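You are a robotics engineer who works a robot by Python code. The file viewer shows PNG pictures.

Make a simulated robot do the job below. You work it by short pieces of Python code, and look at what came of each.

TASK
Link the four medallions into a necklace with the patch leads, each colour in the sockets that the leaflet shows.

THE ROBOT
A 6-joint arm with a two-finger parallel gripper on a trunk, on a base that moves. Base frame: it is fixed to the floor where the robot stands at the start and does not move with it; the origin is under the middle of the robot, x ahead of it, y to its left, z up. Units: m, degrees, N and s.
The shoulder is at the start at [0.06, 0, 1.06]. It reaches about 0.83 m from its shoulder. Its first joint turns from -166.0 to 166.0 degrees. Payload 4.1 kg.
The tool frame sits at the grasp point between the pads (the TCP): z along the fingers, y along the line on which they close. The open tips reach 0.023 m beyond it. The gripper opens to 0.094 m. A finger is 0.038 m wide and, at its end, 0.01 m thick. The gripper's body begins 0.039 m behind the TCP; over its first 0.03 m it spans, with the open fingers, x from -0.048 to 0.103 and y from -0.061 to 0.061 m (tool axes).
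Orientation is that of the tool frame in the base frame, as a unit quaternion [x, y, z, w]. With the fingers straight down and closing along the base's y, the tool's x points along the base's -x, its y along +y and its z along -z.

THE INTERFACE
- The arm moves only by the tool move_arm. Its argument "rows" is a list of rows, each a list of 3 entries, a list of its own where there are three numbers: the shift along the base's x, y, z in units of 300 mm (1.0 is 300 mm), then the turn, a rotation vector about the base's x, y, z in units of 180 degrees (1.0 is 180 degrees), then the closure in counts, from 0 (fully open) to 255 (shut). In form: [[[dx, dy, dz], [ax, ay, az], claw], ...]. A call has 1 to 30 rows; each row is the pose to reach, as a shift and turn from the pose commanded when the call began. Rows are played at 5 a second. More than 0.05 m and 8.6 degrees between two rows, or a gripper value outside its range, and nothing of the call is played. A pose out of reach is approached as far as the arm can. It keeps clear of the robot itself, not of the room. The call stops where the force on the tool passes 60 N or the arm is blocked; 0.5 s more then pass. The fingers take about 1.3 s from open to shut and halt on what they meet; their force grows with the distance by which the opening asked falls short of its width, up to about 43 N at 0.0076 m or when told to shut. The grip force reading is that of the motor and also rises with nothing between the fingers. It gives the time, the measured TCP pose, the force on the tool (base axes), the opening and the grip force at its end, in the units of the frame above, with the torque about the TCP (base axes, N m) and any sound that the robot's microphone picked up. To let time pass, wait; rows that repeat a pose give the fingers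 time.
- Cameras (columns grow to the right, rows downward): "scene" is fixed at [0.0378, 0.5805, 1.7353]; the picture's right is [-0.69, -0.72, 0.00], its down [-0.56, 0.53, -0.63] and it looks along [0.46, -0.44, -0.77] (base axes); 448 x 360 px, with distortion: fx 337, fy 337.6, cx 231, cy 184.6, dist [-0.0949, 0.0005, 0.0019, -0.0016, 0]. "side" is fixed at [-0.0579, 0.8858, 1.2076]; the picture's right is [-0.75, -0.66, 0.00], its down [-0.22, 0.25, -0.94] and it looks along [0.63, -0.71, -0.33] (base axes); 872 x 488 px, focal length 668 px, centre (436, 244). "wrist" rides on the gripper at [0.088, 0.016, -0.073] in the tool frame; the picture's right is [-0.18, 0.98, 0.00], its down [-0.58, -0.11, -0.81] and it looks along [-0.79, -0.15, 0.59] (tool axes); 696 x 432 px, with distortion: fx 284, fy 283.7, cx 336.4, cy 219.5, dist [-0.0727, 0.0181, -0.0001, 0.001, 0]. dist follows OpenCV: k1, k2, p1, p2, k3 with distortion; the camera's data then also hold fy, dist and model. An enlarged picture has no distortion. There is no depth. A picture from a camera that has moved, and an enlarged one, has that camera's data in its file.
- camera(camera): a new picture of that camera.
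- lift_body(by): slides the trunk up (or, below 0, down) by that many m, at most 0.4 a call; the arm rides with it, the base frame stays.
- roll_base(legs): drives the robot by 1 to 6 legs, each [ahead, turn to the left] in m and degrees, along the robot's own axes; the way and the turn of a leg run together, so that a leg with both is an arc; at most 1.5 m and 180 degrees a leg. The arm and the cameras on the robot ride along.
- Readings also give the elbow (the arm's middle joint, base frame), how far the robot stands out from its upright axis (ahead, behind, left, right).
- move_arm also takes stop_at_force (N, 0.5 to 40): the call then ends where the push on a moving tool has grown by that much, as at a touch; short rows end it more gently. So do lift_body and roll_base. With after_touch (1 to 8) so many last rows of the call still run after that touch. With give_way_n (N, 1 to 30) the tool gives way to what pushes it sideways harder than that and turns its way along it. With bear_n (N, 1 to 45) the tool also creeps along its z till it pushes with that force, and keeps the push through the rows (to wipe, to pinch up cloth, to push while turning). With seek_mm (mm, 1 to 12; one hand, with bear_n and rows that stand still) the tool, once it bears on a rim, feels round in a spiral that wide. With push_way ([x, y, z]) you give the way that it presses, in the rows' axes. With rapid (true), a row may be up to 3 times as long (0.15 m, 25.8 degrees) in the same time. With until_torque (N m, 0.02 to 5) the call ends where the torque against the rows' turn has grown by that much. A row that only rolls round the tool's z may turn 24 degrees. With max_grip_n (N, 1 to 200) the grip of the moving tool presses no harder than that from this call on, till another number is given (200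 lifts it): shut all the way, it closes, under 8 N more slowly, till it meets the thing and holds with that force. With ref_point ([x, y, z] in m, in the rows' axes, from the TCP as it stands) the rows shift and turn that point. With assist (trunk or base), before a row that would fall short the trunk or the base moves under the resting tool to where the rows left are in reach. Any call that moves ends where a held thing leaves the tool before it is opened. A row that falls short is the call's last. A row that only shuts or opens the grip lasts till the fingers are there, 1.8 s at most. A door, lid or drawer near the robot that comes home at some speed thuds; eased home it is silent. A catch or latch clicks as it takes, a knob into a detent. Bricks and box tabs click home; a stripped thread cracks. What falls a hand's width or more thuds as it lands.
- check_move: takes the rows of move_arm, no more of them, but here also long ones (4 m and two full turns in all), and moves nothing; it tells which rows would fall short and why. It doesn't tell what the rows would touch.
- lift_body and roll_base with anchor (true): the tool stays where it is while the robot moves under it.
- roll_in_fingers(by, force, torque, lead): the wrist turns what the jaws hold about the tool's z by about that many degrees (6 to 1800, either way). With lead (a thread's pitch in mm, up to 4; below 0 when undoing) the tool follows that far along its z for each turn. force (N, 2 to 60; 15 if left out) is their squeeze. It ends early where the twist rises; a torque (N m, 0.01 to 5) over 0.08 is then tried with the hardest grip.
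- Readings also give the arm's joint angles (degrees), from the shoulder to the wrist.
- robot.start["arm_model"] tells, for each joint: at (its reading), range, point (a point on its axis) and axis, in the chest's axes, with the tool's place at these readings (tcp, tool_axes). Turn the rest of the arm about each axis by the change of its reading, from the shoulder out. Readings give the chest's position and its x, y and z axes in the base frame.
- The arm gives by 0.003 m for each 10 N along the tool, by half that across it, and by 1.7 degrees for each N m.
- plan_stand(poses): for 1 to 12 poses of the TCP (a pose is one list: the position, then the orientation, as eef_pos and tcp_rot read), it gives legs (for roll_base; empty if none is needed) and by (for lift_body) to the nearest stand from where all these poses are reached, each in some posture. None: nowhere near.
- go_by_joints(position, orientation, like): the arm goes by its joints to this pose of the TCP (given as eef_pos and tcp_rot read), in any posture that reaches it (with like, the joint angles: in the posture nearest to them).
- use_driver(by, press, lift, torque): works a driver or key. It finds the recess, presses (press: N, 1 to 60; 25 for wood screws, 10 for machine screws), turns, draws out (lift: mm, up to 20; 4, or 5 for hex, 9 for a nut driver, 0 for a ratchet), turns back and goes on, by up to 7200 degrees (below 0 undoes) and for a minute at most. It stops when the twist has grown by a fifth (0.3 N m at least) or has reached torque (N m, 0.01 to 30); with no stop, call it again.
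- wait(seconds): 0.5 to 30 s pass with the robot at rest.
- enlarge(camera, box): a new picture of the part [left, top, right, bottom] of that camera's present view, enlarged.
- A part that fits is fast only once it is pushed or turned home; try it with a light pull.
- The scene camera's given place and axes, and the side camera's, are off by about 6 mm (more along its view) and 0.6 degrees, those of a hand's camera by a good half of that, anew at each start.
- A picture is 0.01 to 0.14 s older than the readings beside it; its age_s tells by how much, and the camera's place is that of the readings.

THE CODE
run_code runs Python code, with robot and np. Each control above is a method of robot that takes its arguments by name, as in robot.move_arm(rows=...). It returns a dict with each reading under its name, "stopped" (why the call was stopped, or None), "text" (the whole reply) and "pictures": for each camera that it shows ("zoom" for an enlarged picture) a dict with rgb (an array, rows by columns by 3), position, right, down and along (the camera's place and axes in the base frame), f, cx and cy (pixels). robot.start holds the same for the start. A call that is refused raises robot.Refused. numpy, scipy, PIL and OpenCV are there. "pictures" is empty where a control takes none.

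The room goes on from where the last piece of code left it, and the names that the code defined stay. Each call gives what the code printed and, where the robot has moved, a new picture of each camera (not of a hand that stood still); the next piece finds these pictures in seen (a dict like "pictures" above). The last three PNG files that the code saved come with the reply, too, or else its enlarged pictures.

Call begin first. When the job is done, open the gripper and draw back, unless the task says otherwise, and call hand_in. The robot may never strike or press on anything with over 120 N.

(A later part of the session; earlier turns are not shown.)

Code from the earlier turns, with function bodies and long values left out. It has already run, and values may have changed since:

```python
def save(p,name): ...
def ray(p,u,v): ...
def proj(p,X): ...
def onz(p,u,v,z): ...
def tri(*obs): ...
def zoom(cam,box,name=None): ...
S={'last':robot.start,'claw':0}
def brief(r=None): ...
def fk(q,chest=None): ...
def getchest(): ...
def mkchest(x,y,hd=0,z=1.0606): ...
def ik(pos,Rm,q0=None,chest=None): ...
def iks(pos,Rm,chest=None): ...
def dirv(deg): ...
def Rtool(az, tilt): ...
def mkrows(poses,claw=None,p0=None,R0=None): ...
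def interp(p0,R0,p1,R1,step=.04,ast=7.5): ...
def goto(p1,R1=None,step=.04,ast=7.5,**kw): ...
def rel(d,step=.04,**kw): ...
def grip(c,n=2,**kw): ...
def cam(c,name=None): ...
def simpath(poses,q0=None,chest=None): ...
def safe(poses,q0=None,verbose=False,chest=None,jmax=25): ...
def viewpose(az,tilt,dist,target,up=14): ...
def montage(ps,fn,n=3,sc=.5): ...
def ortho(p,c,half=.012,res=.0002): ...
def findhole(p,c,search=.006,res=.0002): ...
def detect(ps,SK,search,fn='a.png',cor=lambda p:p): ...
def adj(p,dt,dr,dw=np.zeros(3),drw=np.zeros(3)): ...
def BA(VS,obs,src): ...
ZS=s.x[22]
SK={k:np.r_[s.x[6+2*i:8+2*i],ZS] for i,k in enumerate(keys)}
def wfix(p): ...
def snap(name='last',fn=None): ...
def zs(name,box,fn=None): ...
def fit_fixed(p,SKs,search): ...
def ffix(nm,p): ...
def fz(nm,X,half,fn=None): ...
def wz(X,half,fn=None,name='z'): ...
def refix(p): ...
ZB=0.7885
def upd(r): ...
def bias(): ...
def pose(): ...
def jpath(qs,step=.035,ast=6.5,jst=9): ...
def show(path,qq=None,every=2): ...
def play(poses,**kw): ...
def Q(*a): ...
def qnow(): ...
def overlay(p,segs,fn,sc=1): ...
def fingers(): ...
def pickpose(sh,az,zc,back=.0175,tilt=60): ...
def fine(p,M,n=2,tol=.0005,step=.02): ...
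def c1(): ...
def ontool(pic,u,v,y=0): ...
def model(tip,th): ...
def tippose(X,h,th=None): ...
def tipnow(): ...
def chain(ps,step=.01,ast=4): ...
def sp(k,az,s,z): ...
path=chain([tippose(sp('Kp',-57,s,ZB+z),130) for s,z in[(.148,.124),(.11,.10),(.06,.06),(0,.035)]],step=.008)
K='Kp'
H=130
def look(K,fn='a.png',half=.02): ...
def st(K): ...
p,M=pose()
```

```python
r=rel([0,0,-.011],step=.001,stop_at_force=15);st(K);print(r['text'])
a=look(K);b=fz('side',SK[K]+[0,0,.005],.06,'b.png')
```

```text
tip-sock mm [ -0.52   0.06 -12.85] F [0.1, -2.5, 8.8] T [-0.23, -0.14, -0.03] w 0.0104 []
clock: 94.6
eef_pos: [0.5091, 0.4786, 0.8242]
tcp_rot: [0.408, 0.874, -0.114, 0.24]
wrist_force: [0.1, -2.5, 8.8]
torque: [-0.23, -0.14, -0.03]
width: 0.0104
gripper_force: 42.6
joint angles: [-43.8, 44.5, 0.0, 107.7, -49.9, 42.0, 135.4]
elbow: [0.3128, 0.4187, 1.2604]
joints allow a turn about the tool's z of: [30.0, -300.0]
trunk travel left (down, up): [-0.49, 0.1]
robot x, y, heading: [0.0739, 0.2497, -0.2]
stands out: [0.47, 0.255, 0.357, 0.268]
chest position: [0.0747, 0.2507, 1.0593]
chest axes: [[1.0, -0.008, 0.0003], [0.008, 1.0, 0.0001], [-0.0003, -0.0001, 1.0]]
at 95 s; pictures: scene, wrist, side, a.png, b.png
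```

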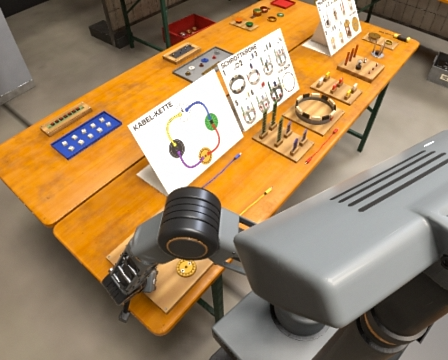

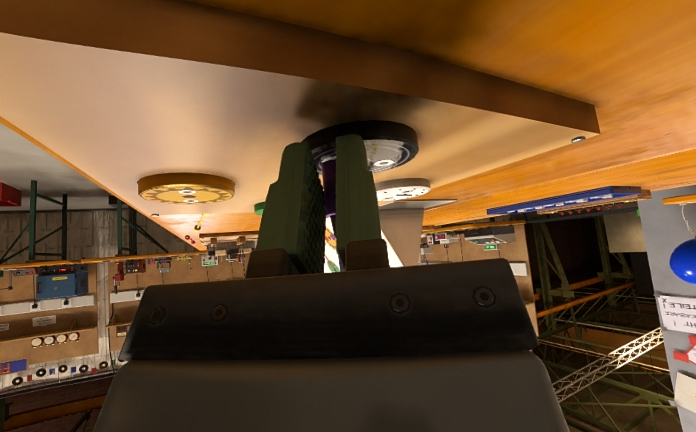

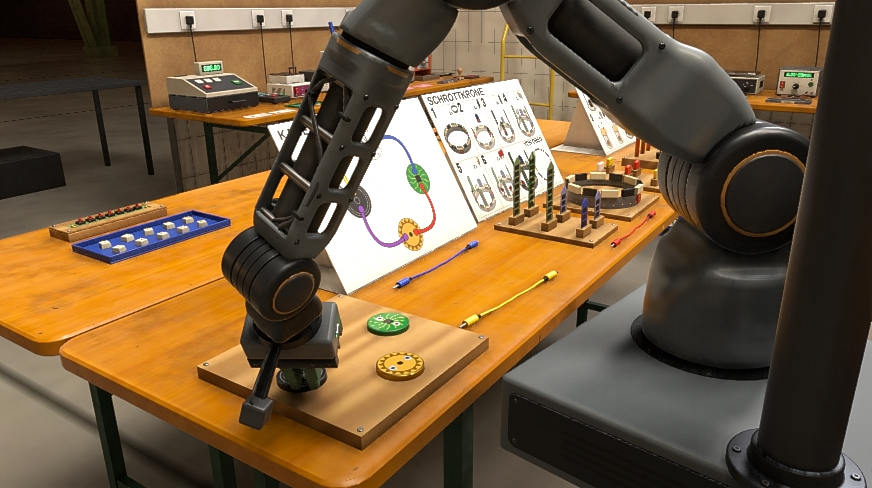

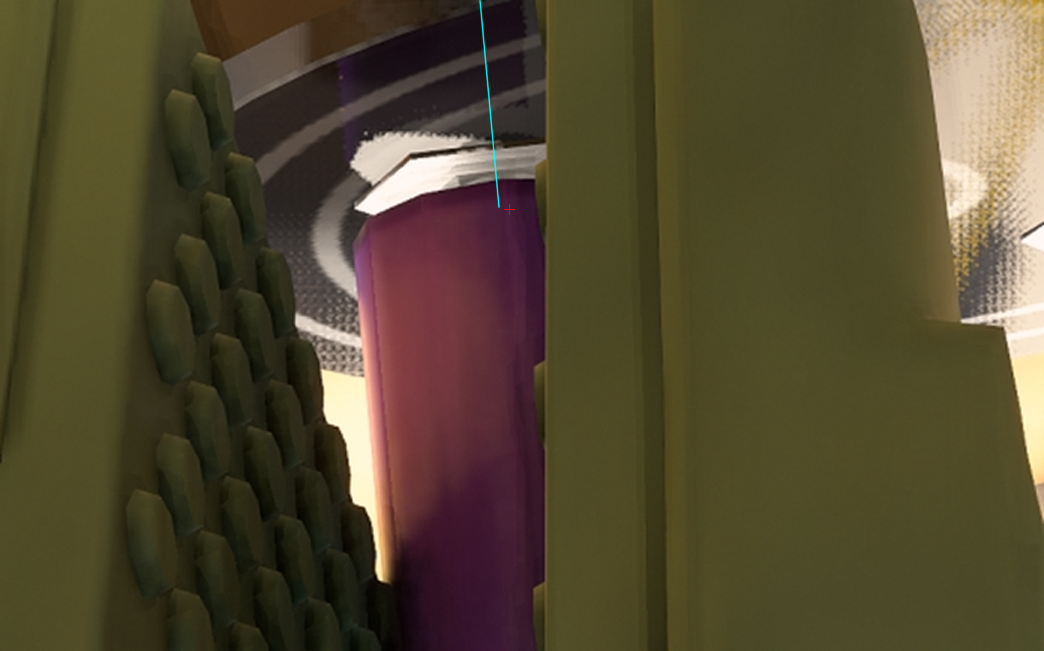

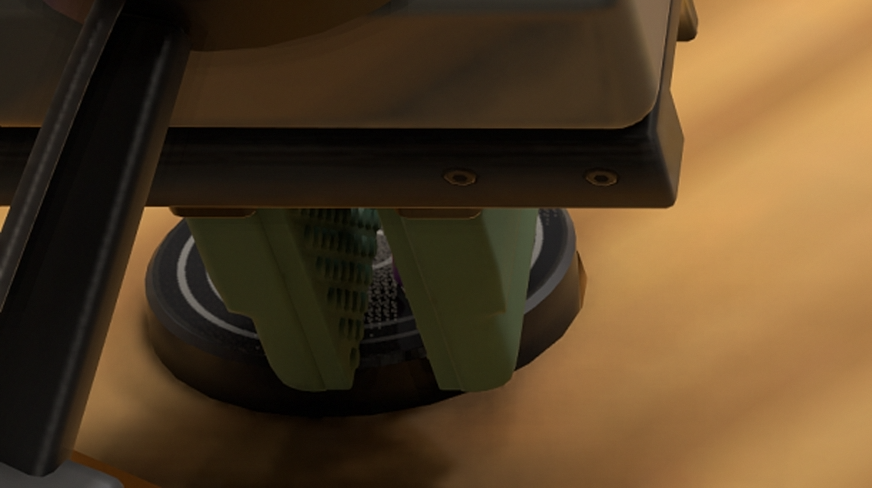

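```python
for i in range(4):
    r=rel([0,0,-.0012],step=.0006);st(K)
    if r['wrist_force'][2]>19:break
a=look(K)
```

```text
tip-sock mm [ -0.33   0.21 -12.97] F [-0.5, 0.5, 8.6] T [-0.14, -0.1, -0.03] w 0.0104 ['heard: snap']
tip-sock mm [ -0.37   0.67 -14.1 ] F [0.2, -1.3, 9.5] T [-0.22, -0.08, -0.03] w 0.0104 []
tip-sock mm [ -0.59   0.71 -14.  ] F [-2.3, -0.3, 10.4] T [-0.16, -0.15, -0.04] w 0.0104 []
tip-sock mm [ -0.5    0.44 -14.56] F [-0.1, -1.1, 16.3] T [-0.29, -0.22, -0.04] w 0.0104 []
at 97 s; pictures: scene, wrist, side, a.png
```

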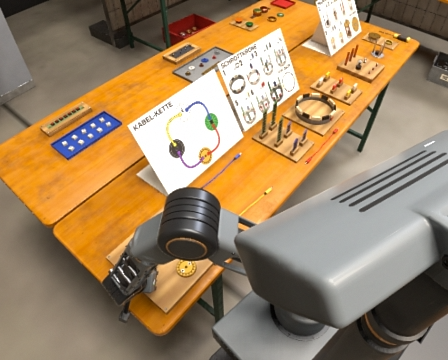

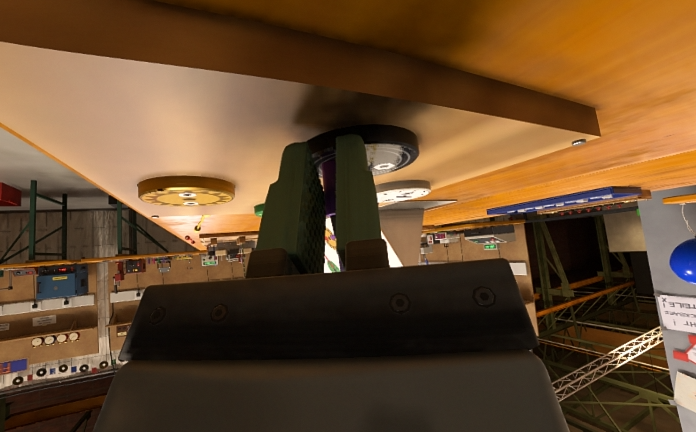

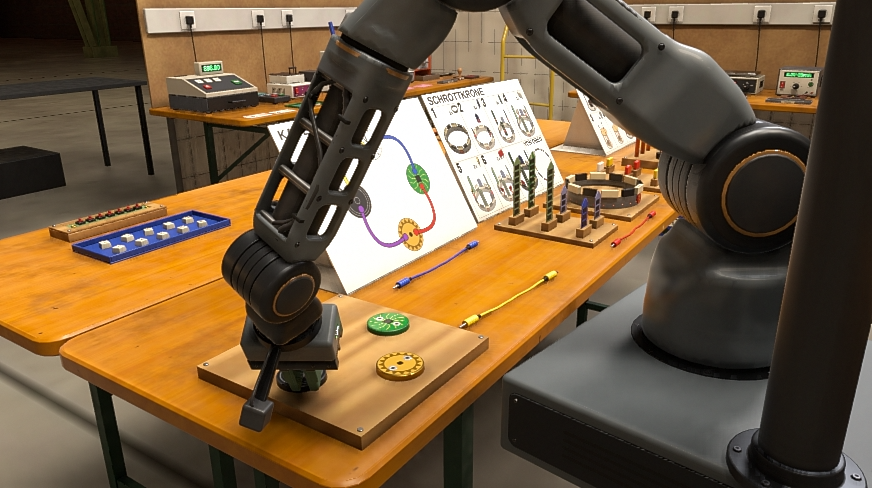

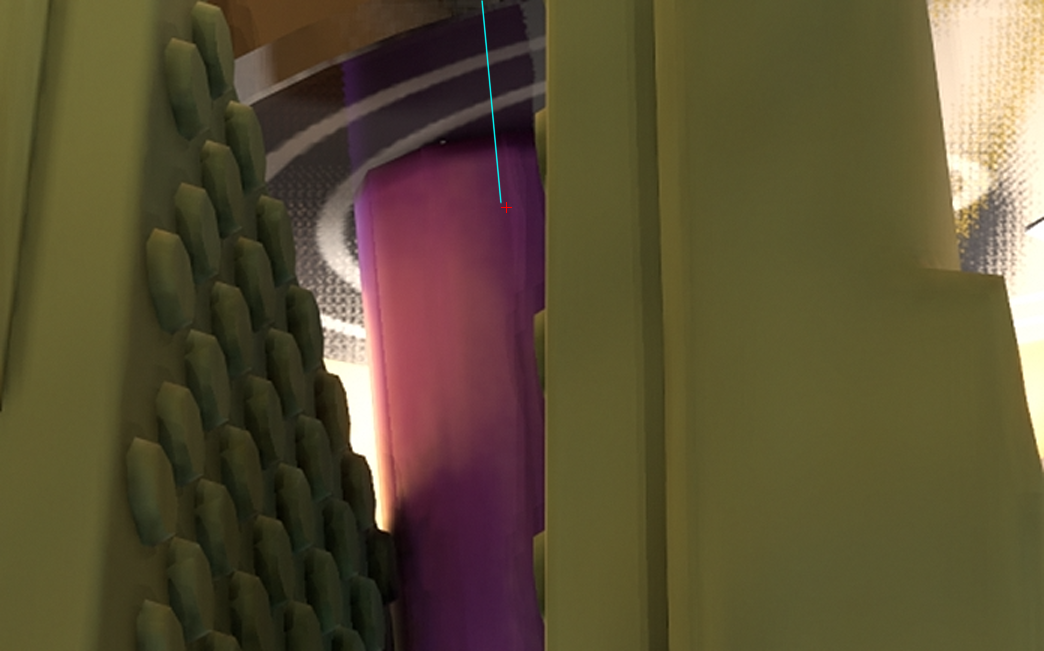

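```python
def unload(K,target=0.):
    for i in range(6):
        F=S['last']['wrist_force'][2]
        if abs(F-target)<1.0:break
        rel([0,0,float(np.clip((F-target)*.00022,-.003,.003))],step=.001);st(K)
unload(K,-2.5);unload(K,0.5)
grip(195,n=2);st(K)
p,M=pose()
rel(.015*dirv(H)+[0,0,.008],step=.005);rel(.03*dirv(H)+[0,0,.07],step=.015);brief()
a=wz(SK[K]+[0,0,.015],.06,'a.png')
```

```text
tip-sock mm [ -0.26   0.75 -14.52] F [-0.2, -1.9, 7.4] T [-0.18, -0.12, 0.0] w 0.0104 []
tip-sock mm [  0.18   0.4  -14.58] F [-0.1, -1.6, 2.5] T [-0.08, -0.11, -0.01] w 0.0104 []
tip-sock mm [ -1.13   0.17 -14.85] F [-0.8, 0.0, 0.9] T [0.02, -0.02, 0.04] w 0.0104 []
tip-sock mm [ -1.02   0.43 -13.7 ] F [-0.9, 0.0, -0.3] T [0.02, 0.02, 0.0] w 0.0104 []
tip-sock mm [ -0.91   0.53 -13.53] F [0.1, -1.0, -0.9] T [0.01, 0.04, -0.05] w 0.0104 []
tip-sock mm [ -0.72   0.48 -12.79] F [-0.1, 0.4, -0.3] T [-0.01, 0.03, 0.0] w 0.0104 []
tip-sock mm [ -0.74   0.18 -12.65] F [0.8, 0.3, -0.3] T [-0.01, -0.02, 0.01] w 0.0223 []
t 104.4 pos [0.4807 0.5133 0.9028] F [0.3, 0.1, 0.2] T [-0.02, -0.01, 0.02] w 0.0223 gf 0.0 q [-49.5, 33.7, 0.0, 108.5, -39.9, 50.7, 128.3] stop None
at 104 s; pictures: scene, wrist, side, a.png
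```

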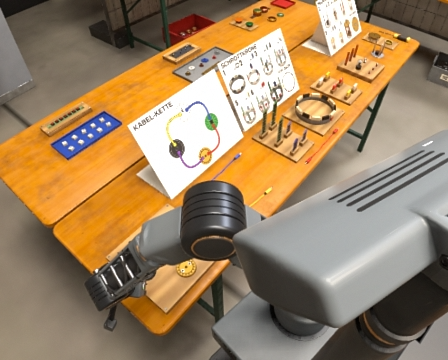

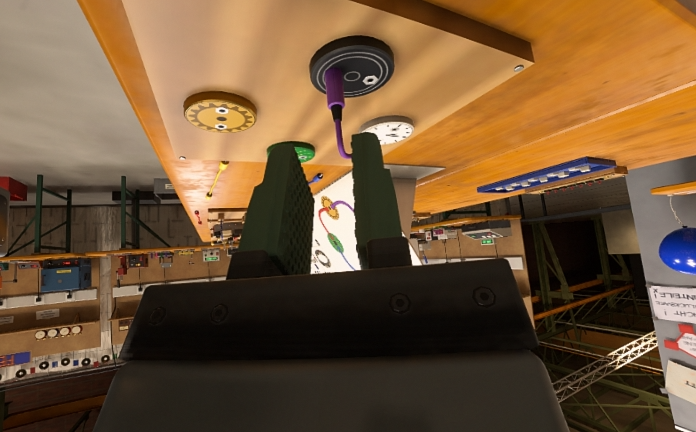

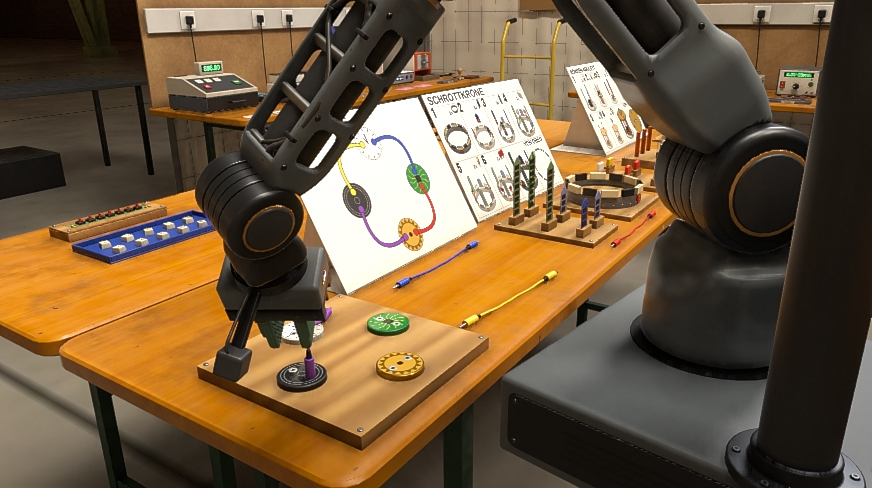

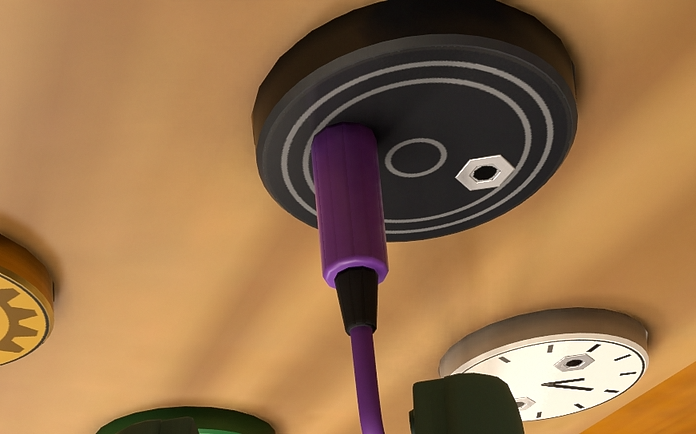

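```python
a=wz(SK[K]+[0,0,.003],.02,'a.png')
b=fz('side',SK[K]+[0,0,.012],.05,'b.png')
def plugring(K,zs_=(0,.026),r=.006):
    return [([SK[K]+[r*np.cos(k),r*np.sin(k),z] for k in np.linspace(0,2*np.pi,25)],(255,255,0)) for z in zs_]
overlay(a,plugring(K),'a.png',1.5);overlay(b,plugring(K),'b.png',1.3)
p0,M0=pose()
path=chain([(np.array([.50,.42,.98]),Rtool(150,0)),(np.array([.52,.30,.98]),Rtool(240,5))],step=.03,ast=6);print(safe(path));play(path);brief()
c=fz('side',np.array([.58,.38,.81]),.16,'c.png')
```

```text
(True, array([ -9.6253,  15.6658,   0.    , 115.5165,  -4.8943,  52.0793,
       -47.7011]), np.float64(11.66193994475313))
t 109.5 pos [0.5203 0.2978 0.9803] F [-0.1, -0.1, 0.2] T [0.0, 0.0, -0.02] w 0.0223 gf 0.0 q [-9.3, 15.9, 0.0, 115.4, -5.1, 51.9, -48.3] stop None
at 109 s; pictures: scene, wrist, side, a.png, b.png, c.png
```

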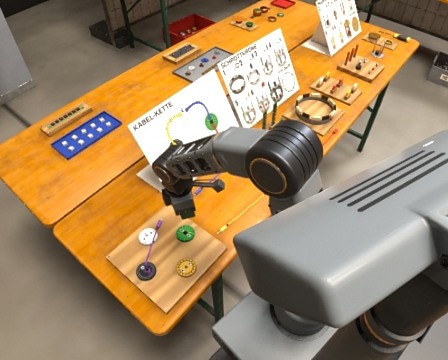

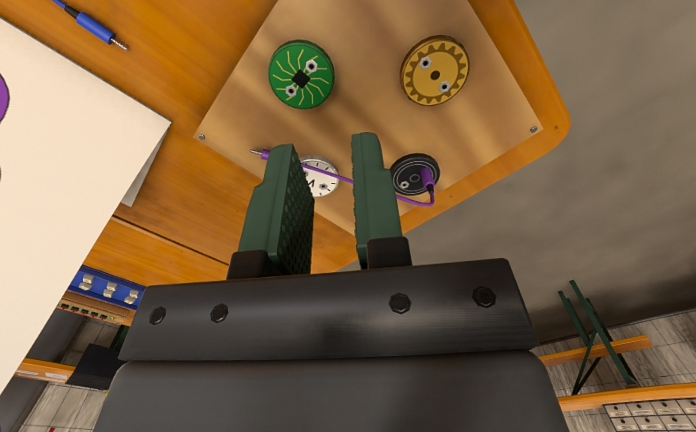

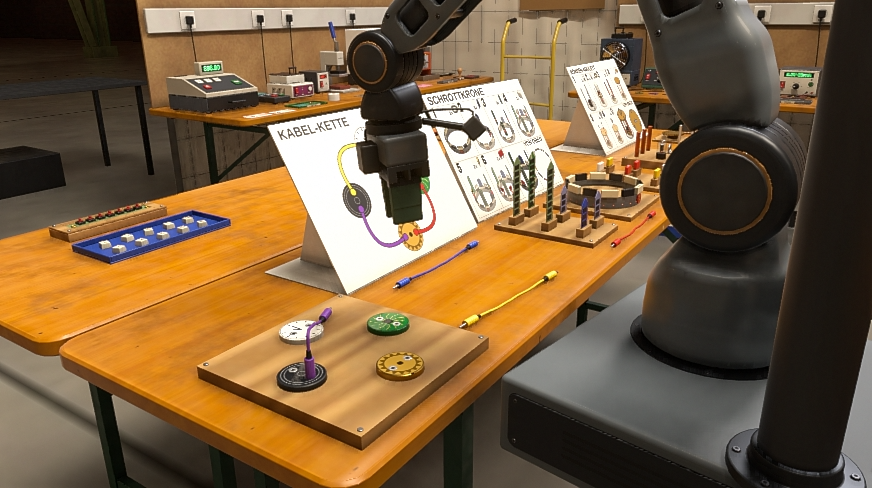

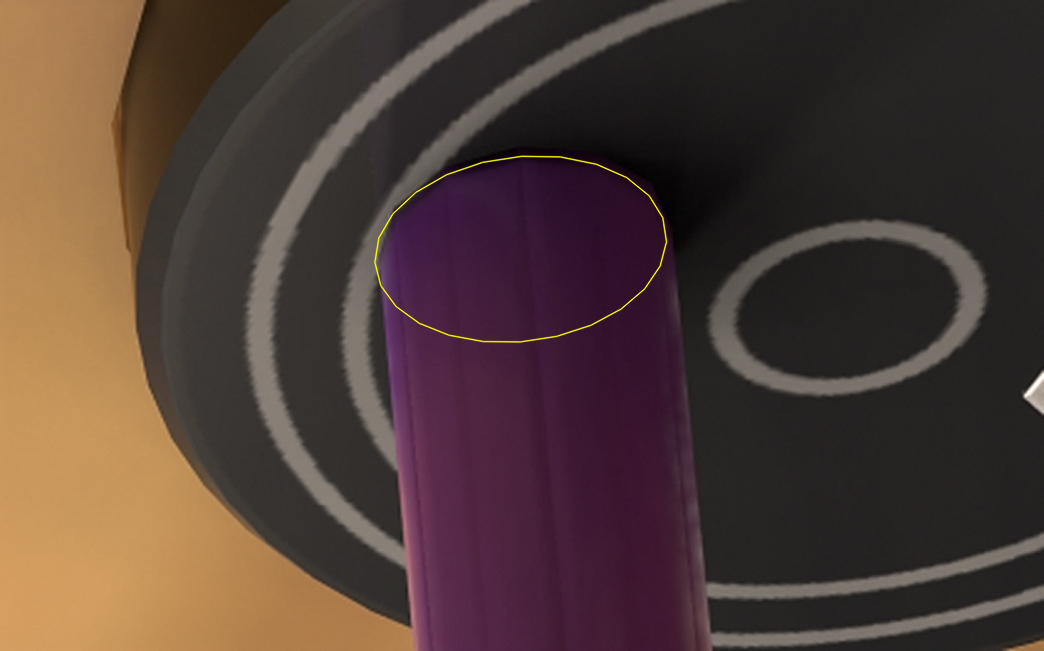

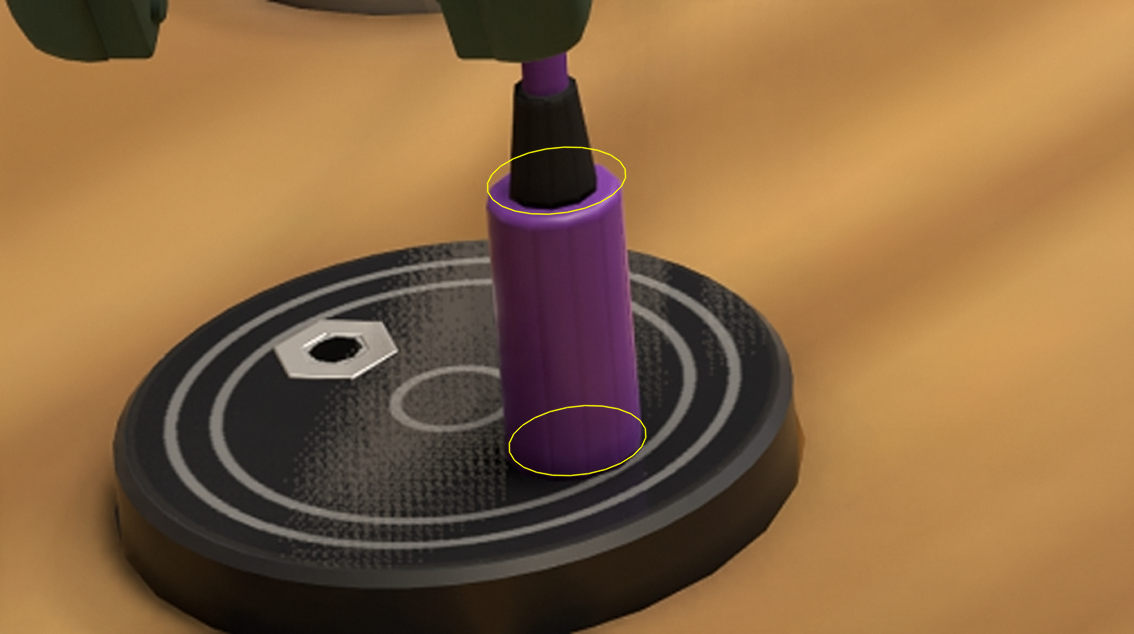

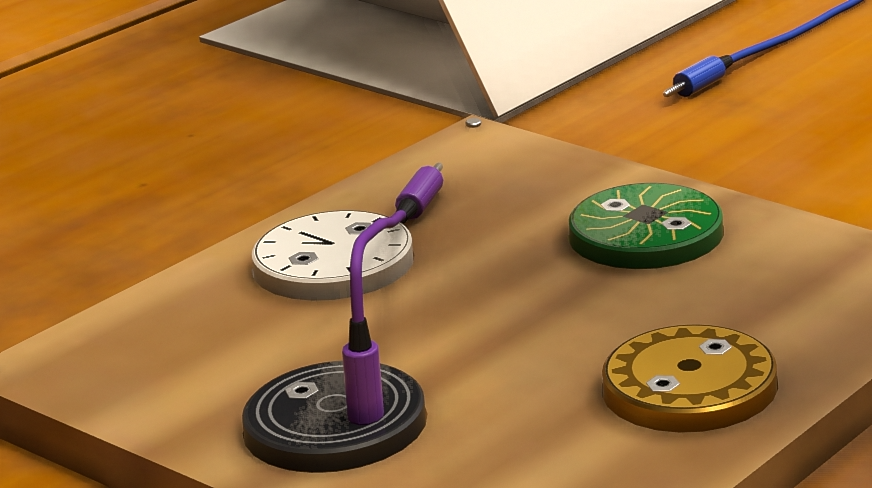

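```python
ZP=ZB+.006
print(onz(c,441,165,ZP),onz(c,413,203,ZP))
P2=onz(c,425,185,ZP)
path=chain([(np.array([P2[0],P2[1],.93]),Rtool(-60,30)),(np.array([P2[0],P2[1],.89]),Rtool(-42,55))],step=.03,ast=6);print(safe(path));play(path);brief()
a=wz(P2,.06,'a.png');b=fz('side',P2,.07,'b.png')
```

```text
[0.6601 0.3115 0.7945] [0.641  0.3422 0.7945]
(True, array([-23.7744,  43.1834,   0.    , 106.1964, -90.1456,  48.1027,
       -38.4626]), np.float64(8.668139282606717))
t 113.5 pos [0.6491 0.3296 0.8893] F [-0.4, -1.0, 0.2] T [0.01, 0.01, 0.0] w 0.0223 gf 0.2 q [-23.9, 43.3, 0.0, 106.2, -90.0, 48.1, -38.4] stop None
at 113 s; pictures: scene, wrist, side, a.png, b.png
```

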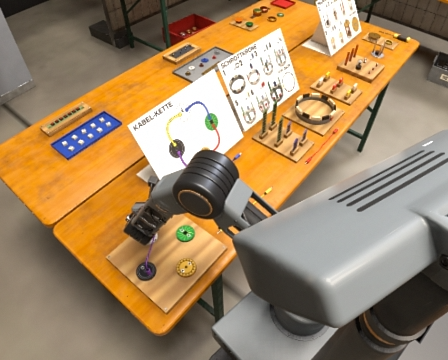

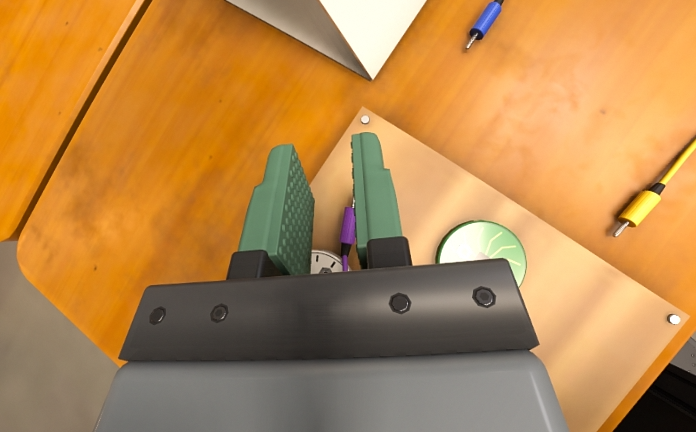

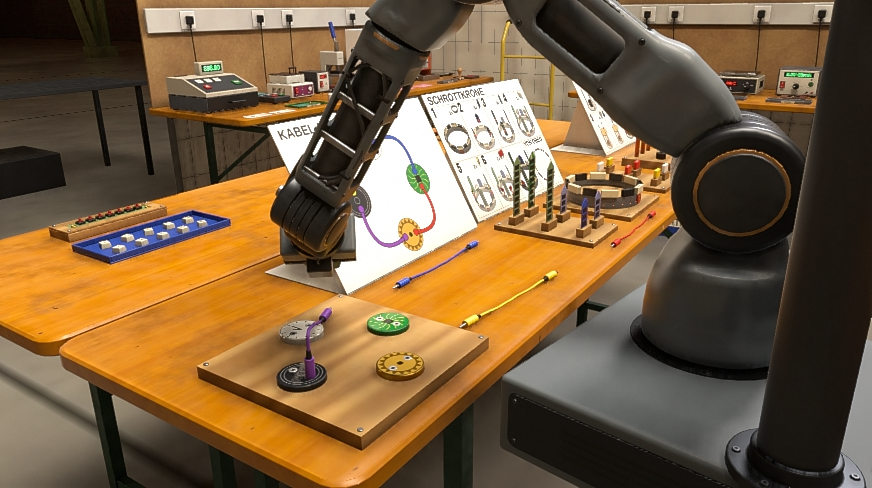

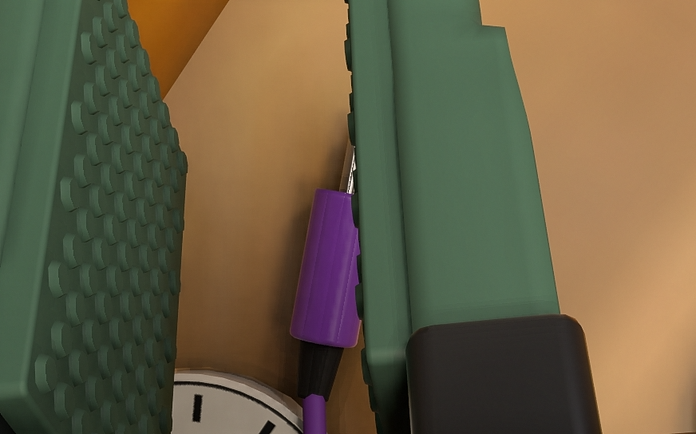

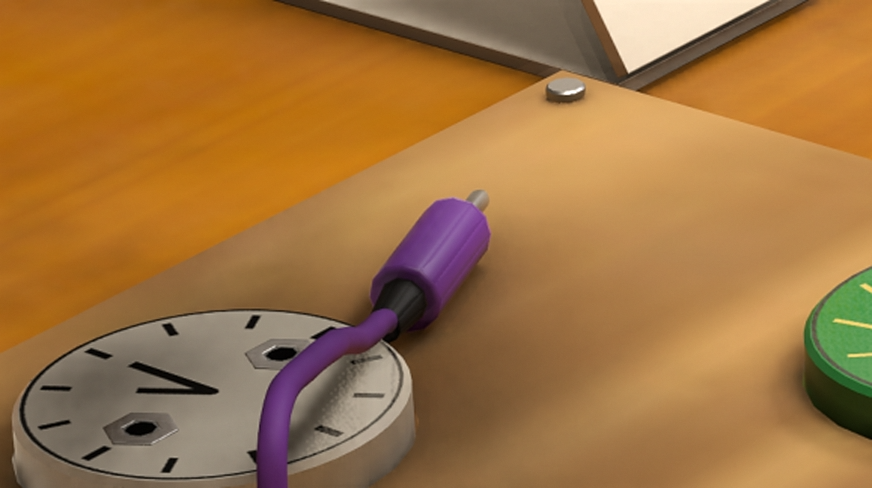

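```python
grip(160)
goto([.640,.335,.875],Rtool(-57,60));brief()
a=wz(P2,.05,'a.png');p,M=pose();b=fz('side',p+M@np.array([-.03,0,-.06]),.12,'b.png');c=fz('side',P2,.05,'c.png')
def box(x,y,z,col=(255,0,0)):
    p,M=pose();out=[]
    for xx in x: out.append(([p+M@np.array(v) for v in[(xx,y[0],z[0]),(xx,y[1],z[0]),(xx,y[1],z[1]),(xx,y[0],z[1]),(xx,y[0],z[0])]],col))
    return out
overlay(b,box([-.048],(0,.04),(-.048,-.083))+fingers(),'b.png',1.3)
```

```text
t 115.2 pos [0.6406 0.3332 0.8737] F [0.5, 0.4, -0.3] T [0.05, 0.0, 0.01] w 0.0355 gf 0.1 q [-27.2, 50.7, 0.0, 97.7, -78.1, 61.8, -36.1] stop None
at 115 s; pictures: scene, wrist, side, a.png, c.png, b.png
```

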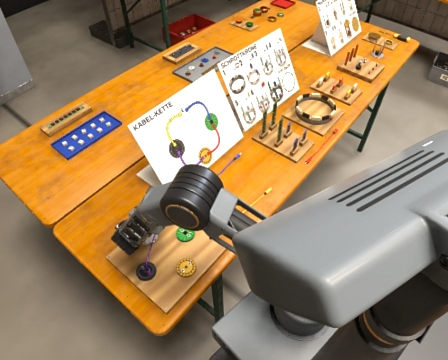

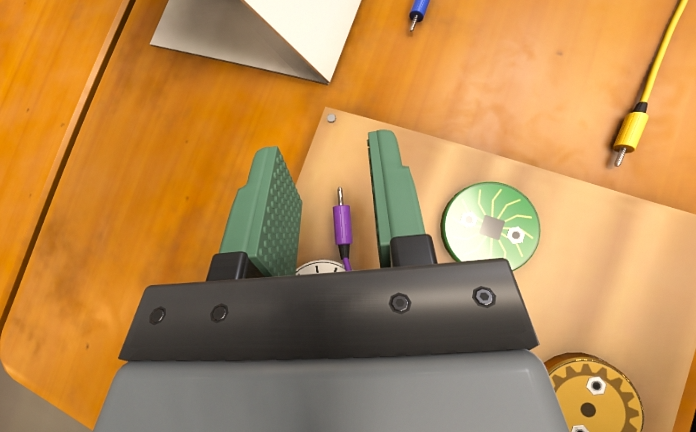

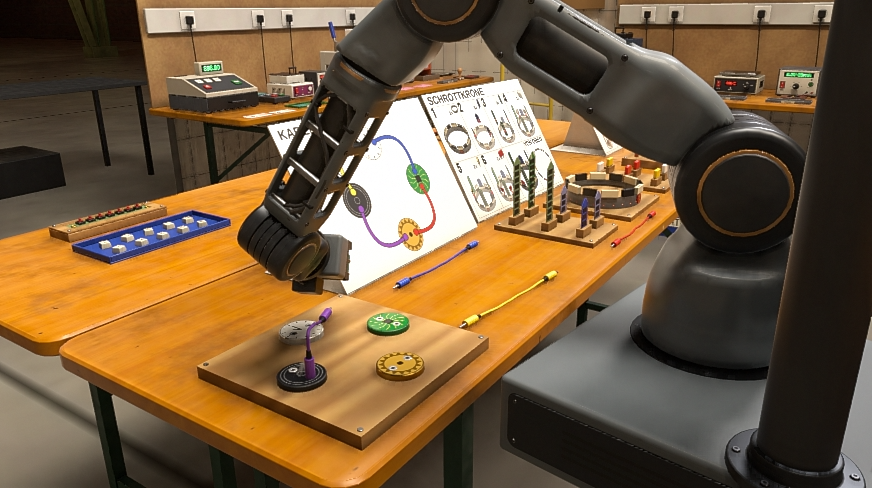

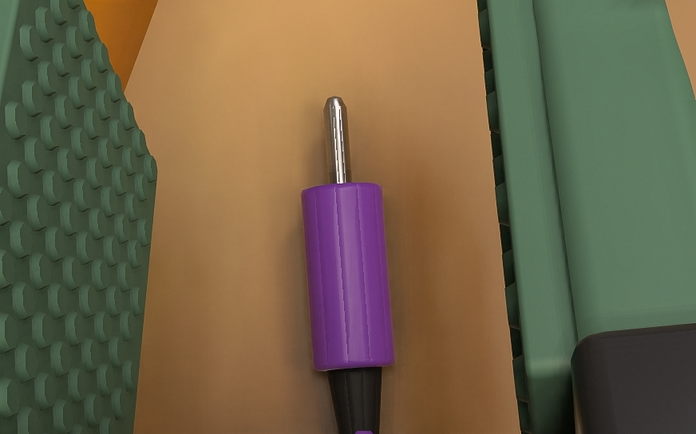

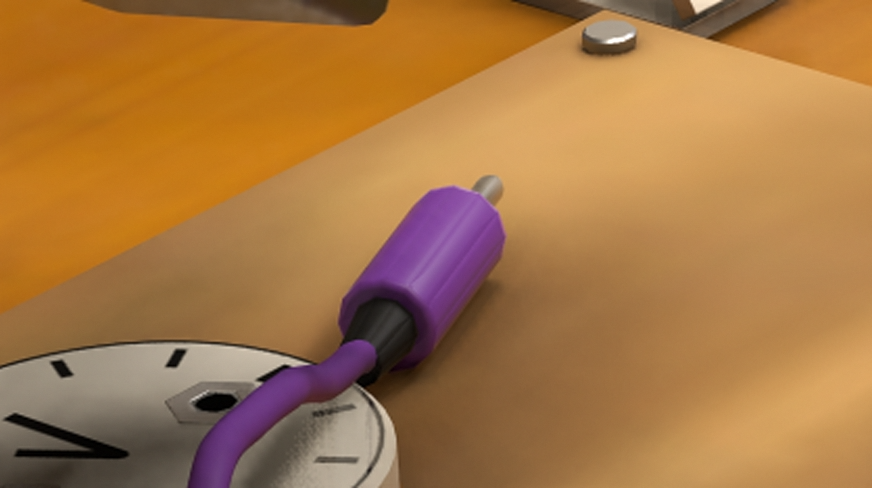

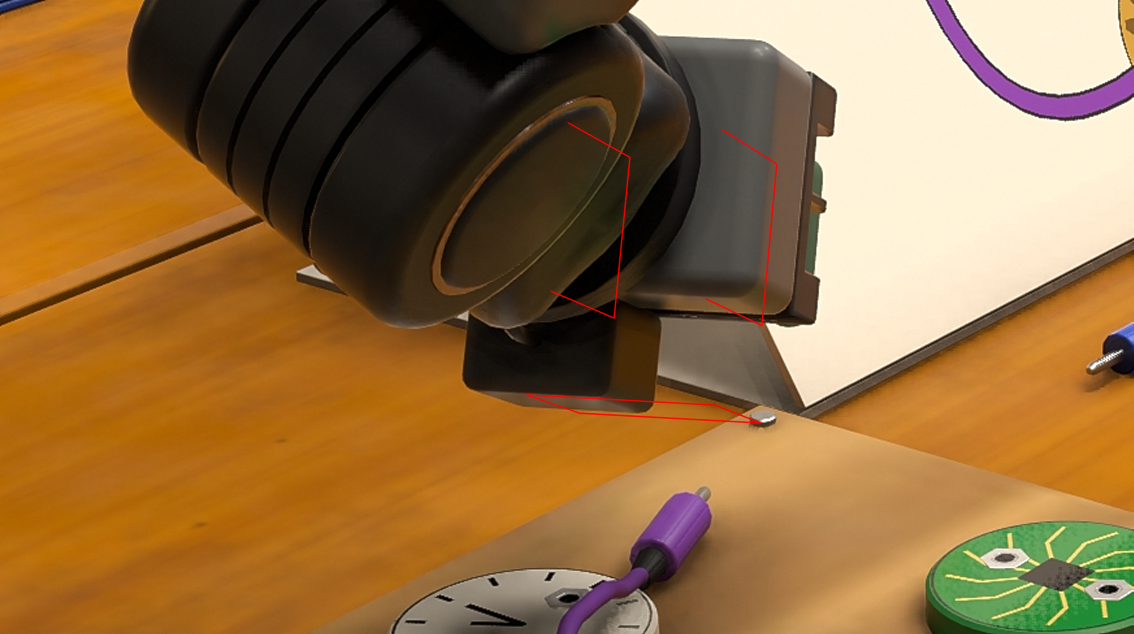

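```python
t=tri((a,334,97),(c,491,186));r_=tri((a,355,366),(c,385,325));print(t,r_)
rl=tri((a,361,432),(c,357,358));print(rl)
t,s_,r_=[onz(a,*uv,ZB+.006) for uv in[(334,97),(342,188),(355,366)]]
print(t,s_,r_,np.linalg.norm(s_-r_),np.degrees(np.arctan2(*(t-r_)[[1,0]])))
sc2=fz('scene',np.array([.58,.39,.81]),.14,'a.png');sd2=fz('side',np.array([.58,.39,.81]),.12,'b.png')
```

```text
(array([0.6599, 0.3132, 0.7948]), [0.0005, 0.0005]) (array([0.639 , 0.3467, 0.7955]), [0.0005, 0.0005])
(array([0.6341, 0.3547, 0.7959]), [0.0004, 0.0004])
[0.6603 0.3136 0.7945] [0.6531 0.325  0.7945] [0.6395 0.3471 0.7945] 0.025905533170205008 -58.21827774155936
at 115 s; pictures: a.png, b.png
```

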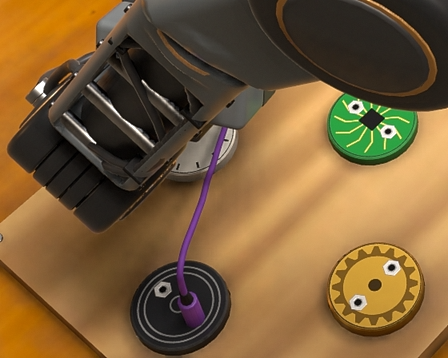

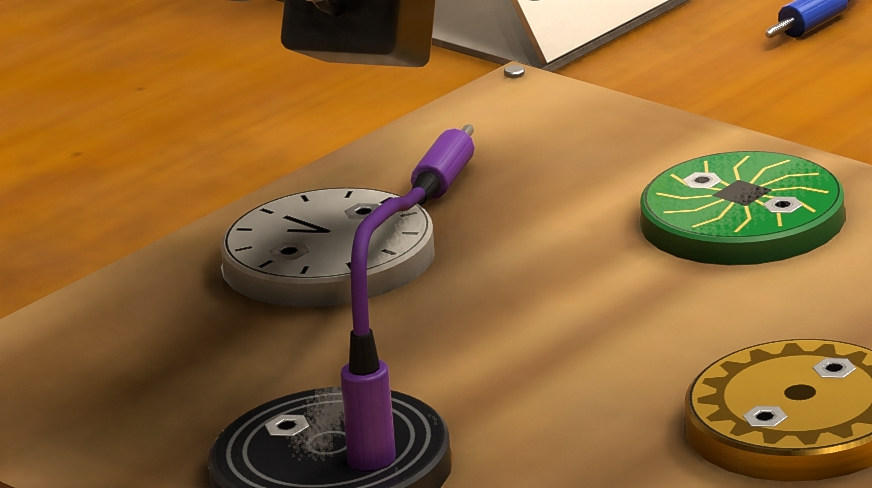

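```python
sh=np.array([0.6529,0.3248,ZB+.006]);AZ=-58.2;TILT=56;BACK=.019
grip(170)
fine(*pickpose(sh,AZ,ZB+.03,BACK,TILT),n=0,step=.01)
r=goto(*pickpose(sh,AZ,ZB+.005,BACK,TILT),step=.004,stop_at_force=3);brief();print(c1())
a=wz(sh-.006*dirv(AZ),.04,'a.png');b=fz('side',np.array([.58,.39,.83]),.14,'b.png')
```

```text
err mm [ 0.19 -0.93 -0.27] deg 0.32
t 119.3 pos [0.6374 0.3478 0.8215] F [-0.5, 0.7, -1.1] T [-0.01, 0.01, -0.03] w 0.0314 gf 0.0 q [-28.1, 57.8, 0.0, 92.8, -75.0, 59.1, -35.0] stop None
[0.6428 0.3412 0.7939]
at 120 s; pictures: scene, wrist, side, a.png, b.png
```

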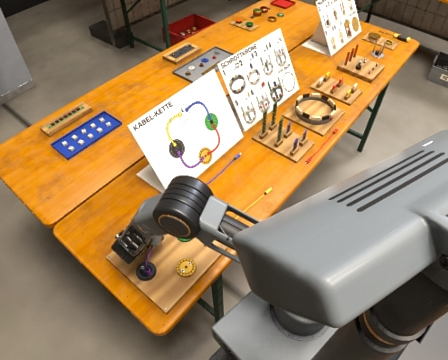

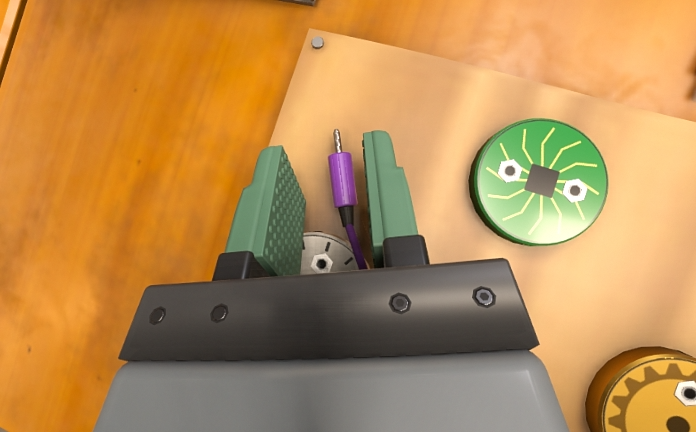

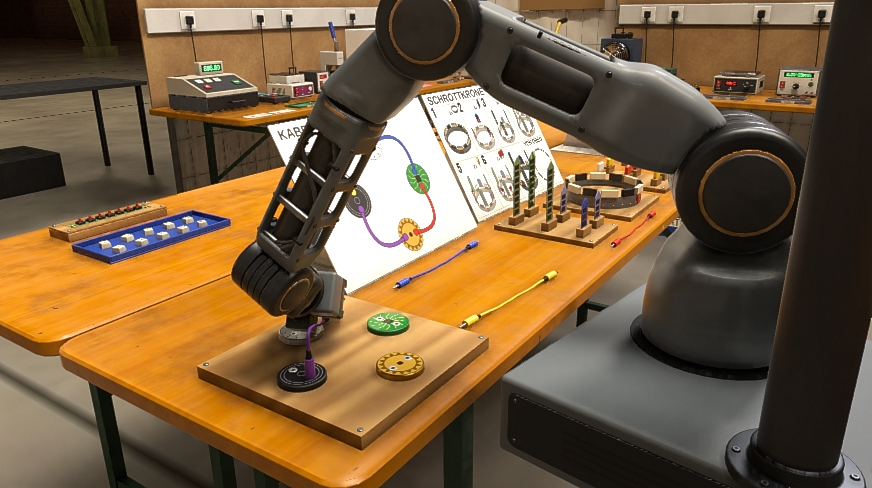

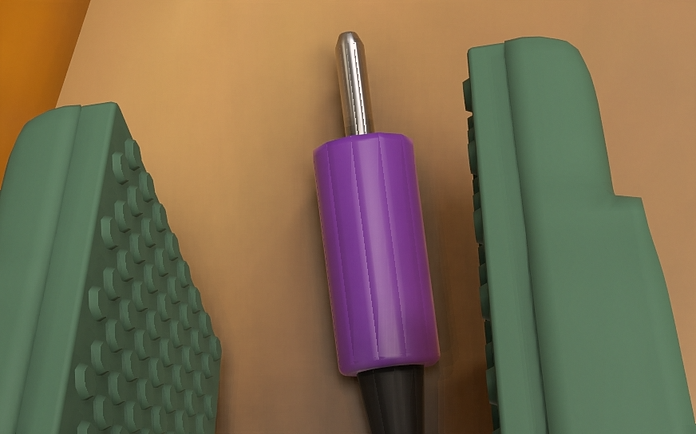

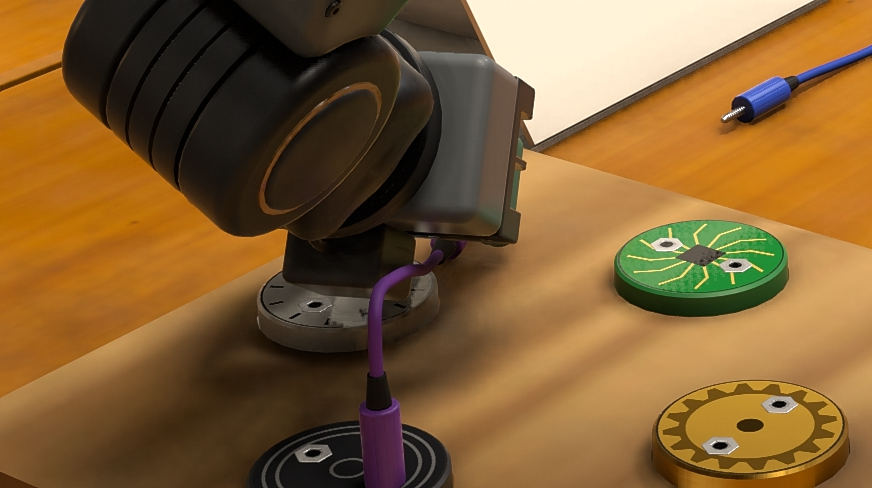

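```python
def plugmeas(a,uvs,z):
    t,s_,r_=[onz(a,*uv,z) for uv in uvs];az=np.degrees(np.arctan2(*(t-r_)[[1,0]]));p,M=pose()
    print('sh',s_,'az',round(az,1),'len',round(np.linalg.norm(s_-r_)*1000,1),round(np.linalg.norm(s_-t)*1000,1),'back',round((s_-c1())@dirv(az)*1000,1),'tool',[((M.T@(x-p))*1000).round(1) for x in(t,s_,r_)])
    return s_,az
sh,AZ=plugmeas(a,[(349,32),(363,143),(390,367)],ZB+.006)
goto(*pickpose(sh,AZ,ZB+.004,BACK,TILT),step=.002)
r=rel([0,0,-.009],step=.001,stop_at_force=2.5);brief();print(c1())
a=wz(sh-.006*dirv(AZ),.04,'a.png');b=fz('side',np.array([.60,.37,.81]),.08,'b.png')
```

```text
sh [0.6522 0.3212 0.7945] az -57.2 len 26.4 13.3 back 21.9 tool [array([ 1.1,  2.3, 52. ]), array([-6.3,  2.6, 40.9]), array([-21.,   3.,  19.])]
STOPPED stopped in row 7: the force on the tool changed by as much as was asked; the commanded pose now lies on the row's line, as far along as the tool got
t 122.7 pos [0.6371 0.3439 0.8173] F [0.6, 0.1, -0.4] T [0.01, -0.02, 0.04] w 0.0314 gf 0.0 q [-27.6, 57.8, 0.0, 94.0, -77.0, 57.7, -34.0] stop stopped in row 7: the force on the tool changed by as much as was asked; the commanded pose now lies on the row's line, as far along as the tool got
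[0.6422 0.3373 0.789 ]
at 123 s; pictures: scene, wrist, side, a.png, b.png
```

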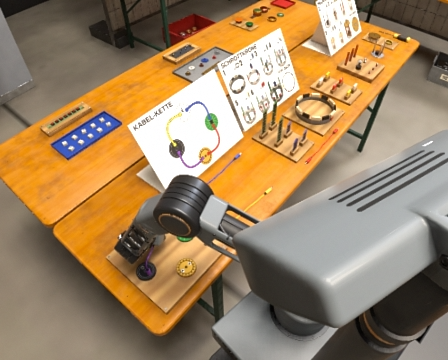

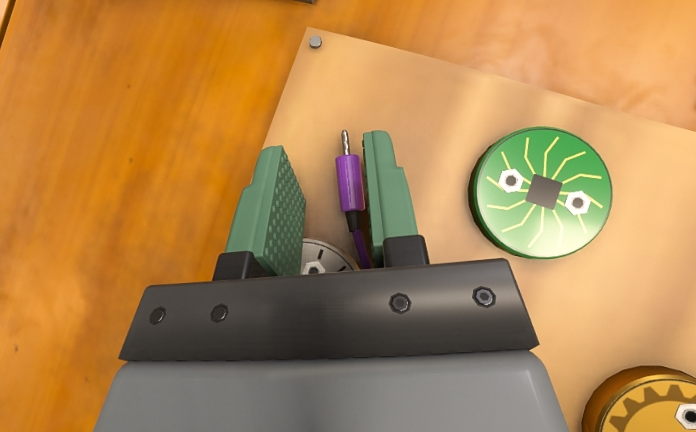

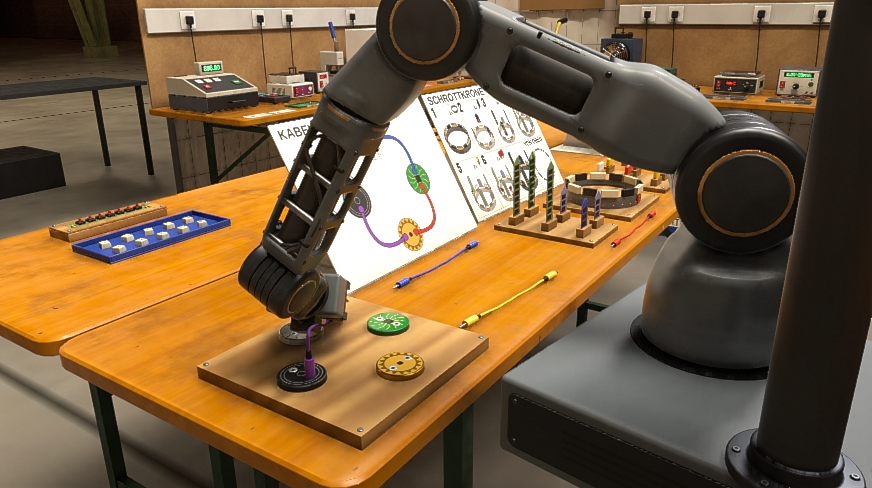

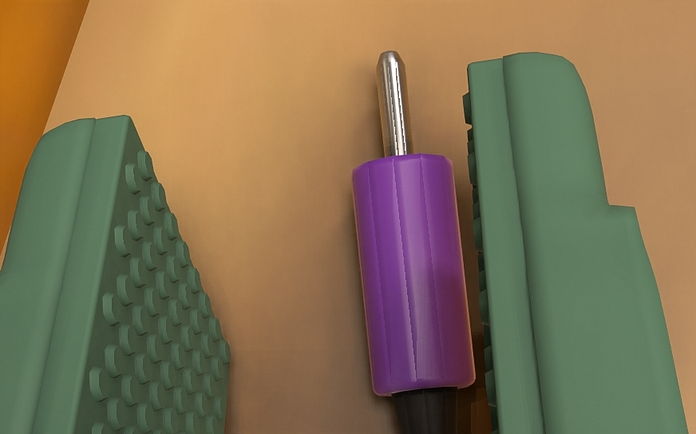

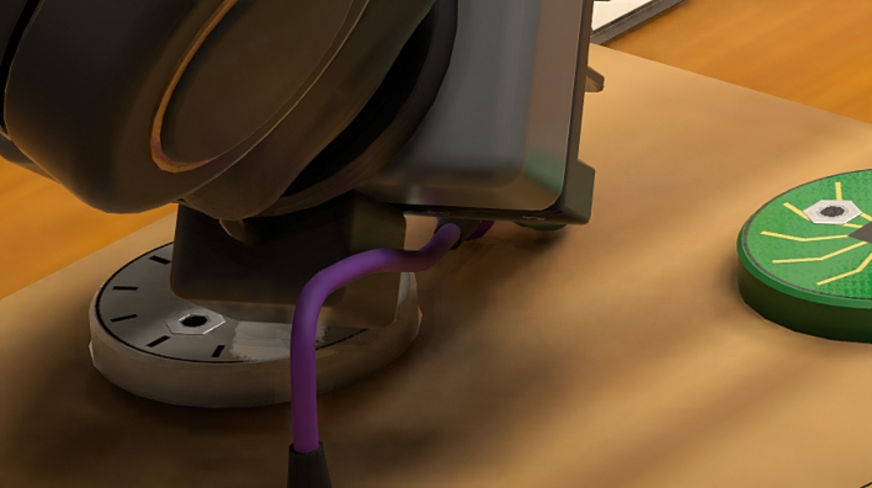

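```python
sh,AZ=plugmeas(a,[(390,51),(403,165),(424,390)],ZB+.006)
p,M=pose()
rel(M[:,1]*.002+[0,0,.0002])
for c_ in(185,200,212): grip(c_,n=1)
grip(255,n=3);brief();print(c1())
a=wz(sh-.006*dirv(AZ),.04,'a.png')
rel(-.012*dirv(AZ)+[0,0,.025],step=.008);brief()
p,M=pose();b=wz(p+M@np.array([-.005,0,.035]),.04,'b.png')
```

```text
sh [0.6464 0.3174 0.7945] az -57.2 len 26.4 13.6 back 19.0 tool [array([ 3.8,  7.2, 46.9]), array([-3.9,  7.3, 35.6]), array([-18.7,   7. ,  13.8])]
t 126.3 pos [0.6347 0.3425 0.8165] F [0.2, 0.1, -0.1] T [-0.02, -0.01, -0.01] w 0.0107 gf 43.2 q [-27.6, 57.6, 0.0, 94.7, -77.4, 57.7, -33.4] stop None
[0.6397 0.3356 0.7886]
t 127.5 pos [0.6273 0.3533 0.8415] F [1.6, 0.3, -0.3] T [0.02, -0.02, 0.01] w 0.0107 gf 42.6 q [-29.2, 53.7, 0.0, 96.7, -75.0, 58.8, -35.3] stop None
at 128 s; pictures: scene, wrist, side, a.png, b.png
```

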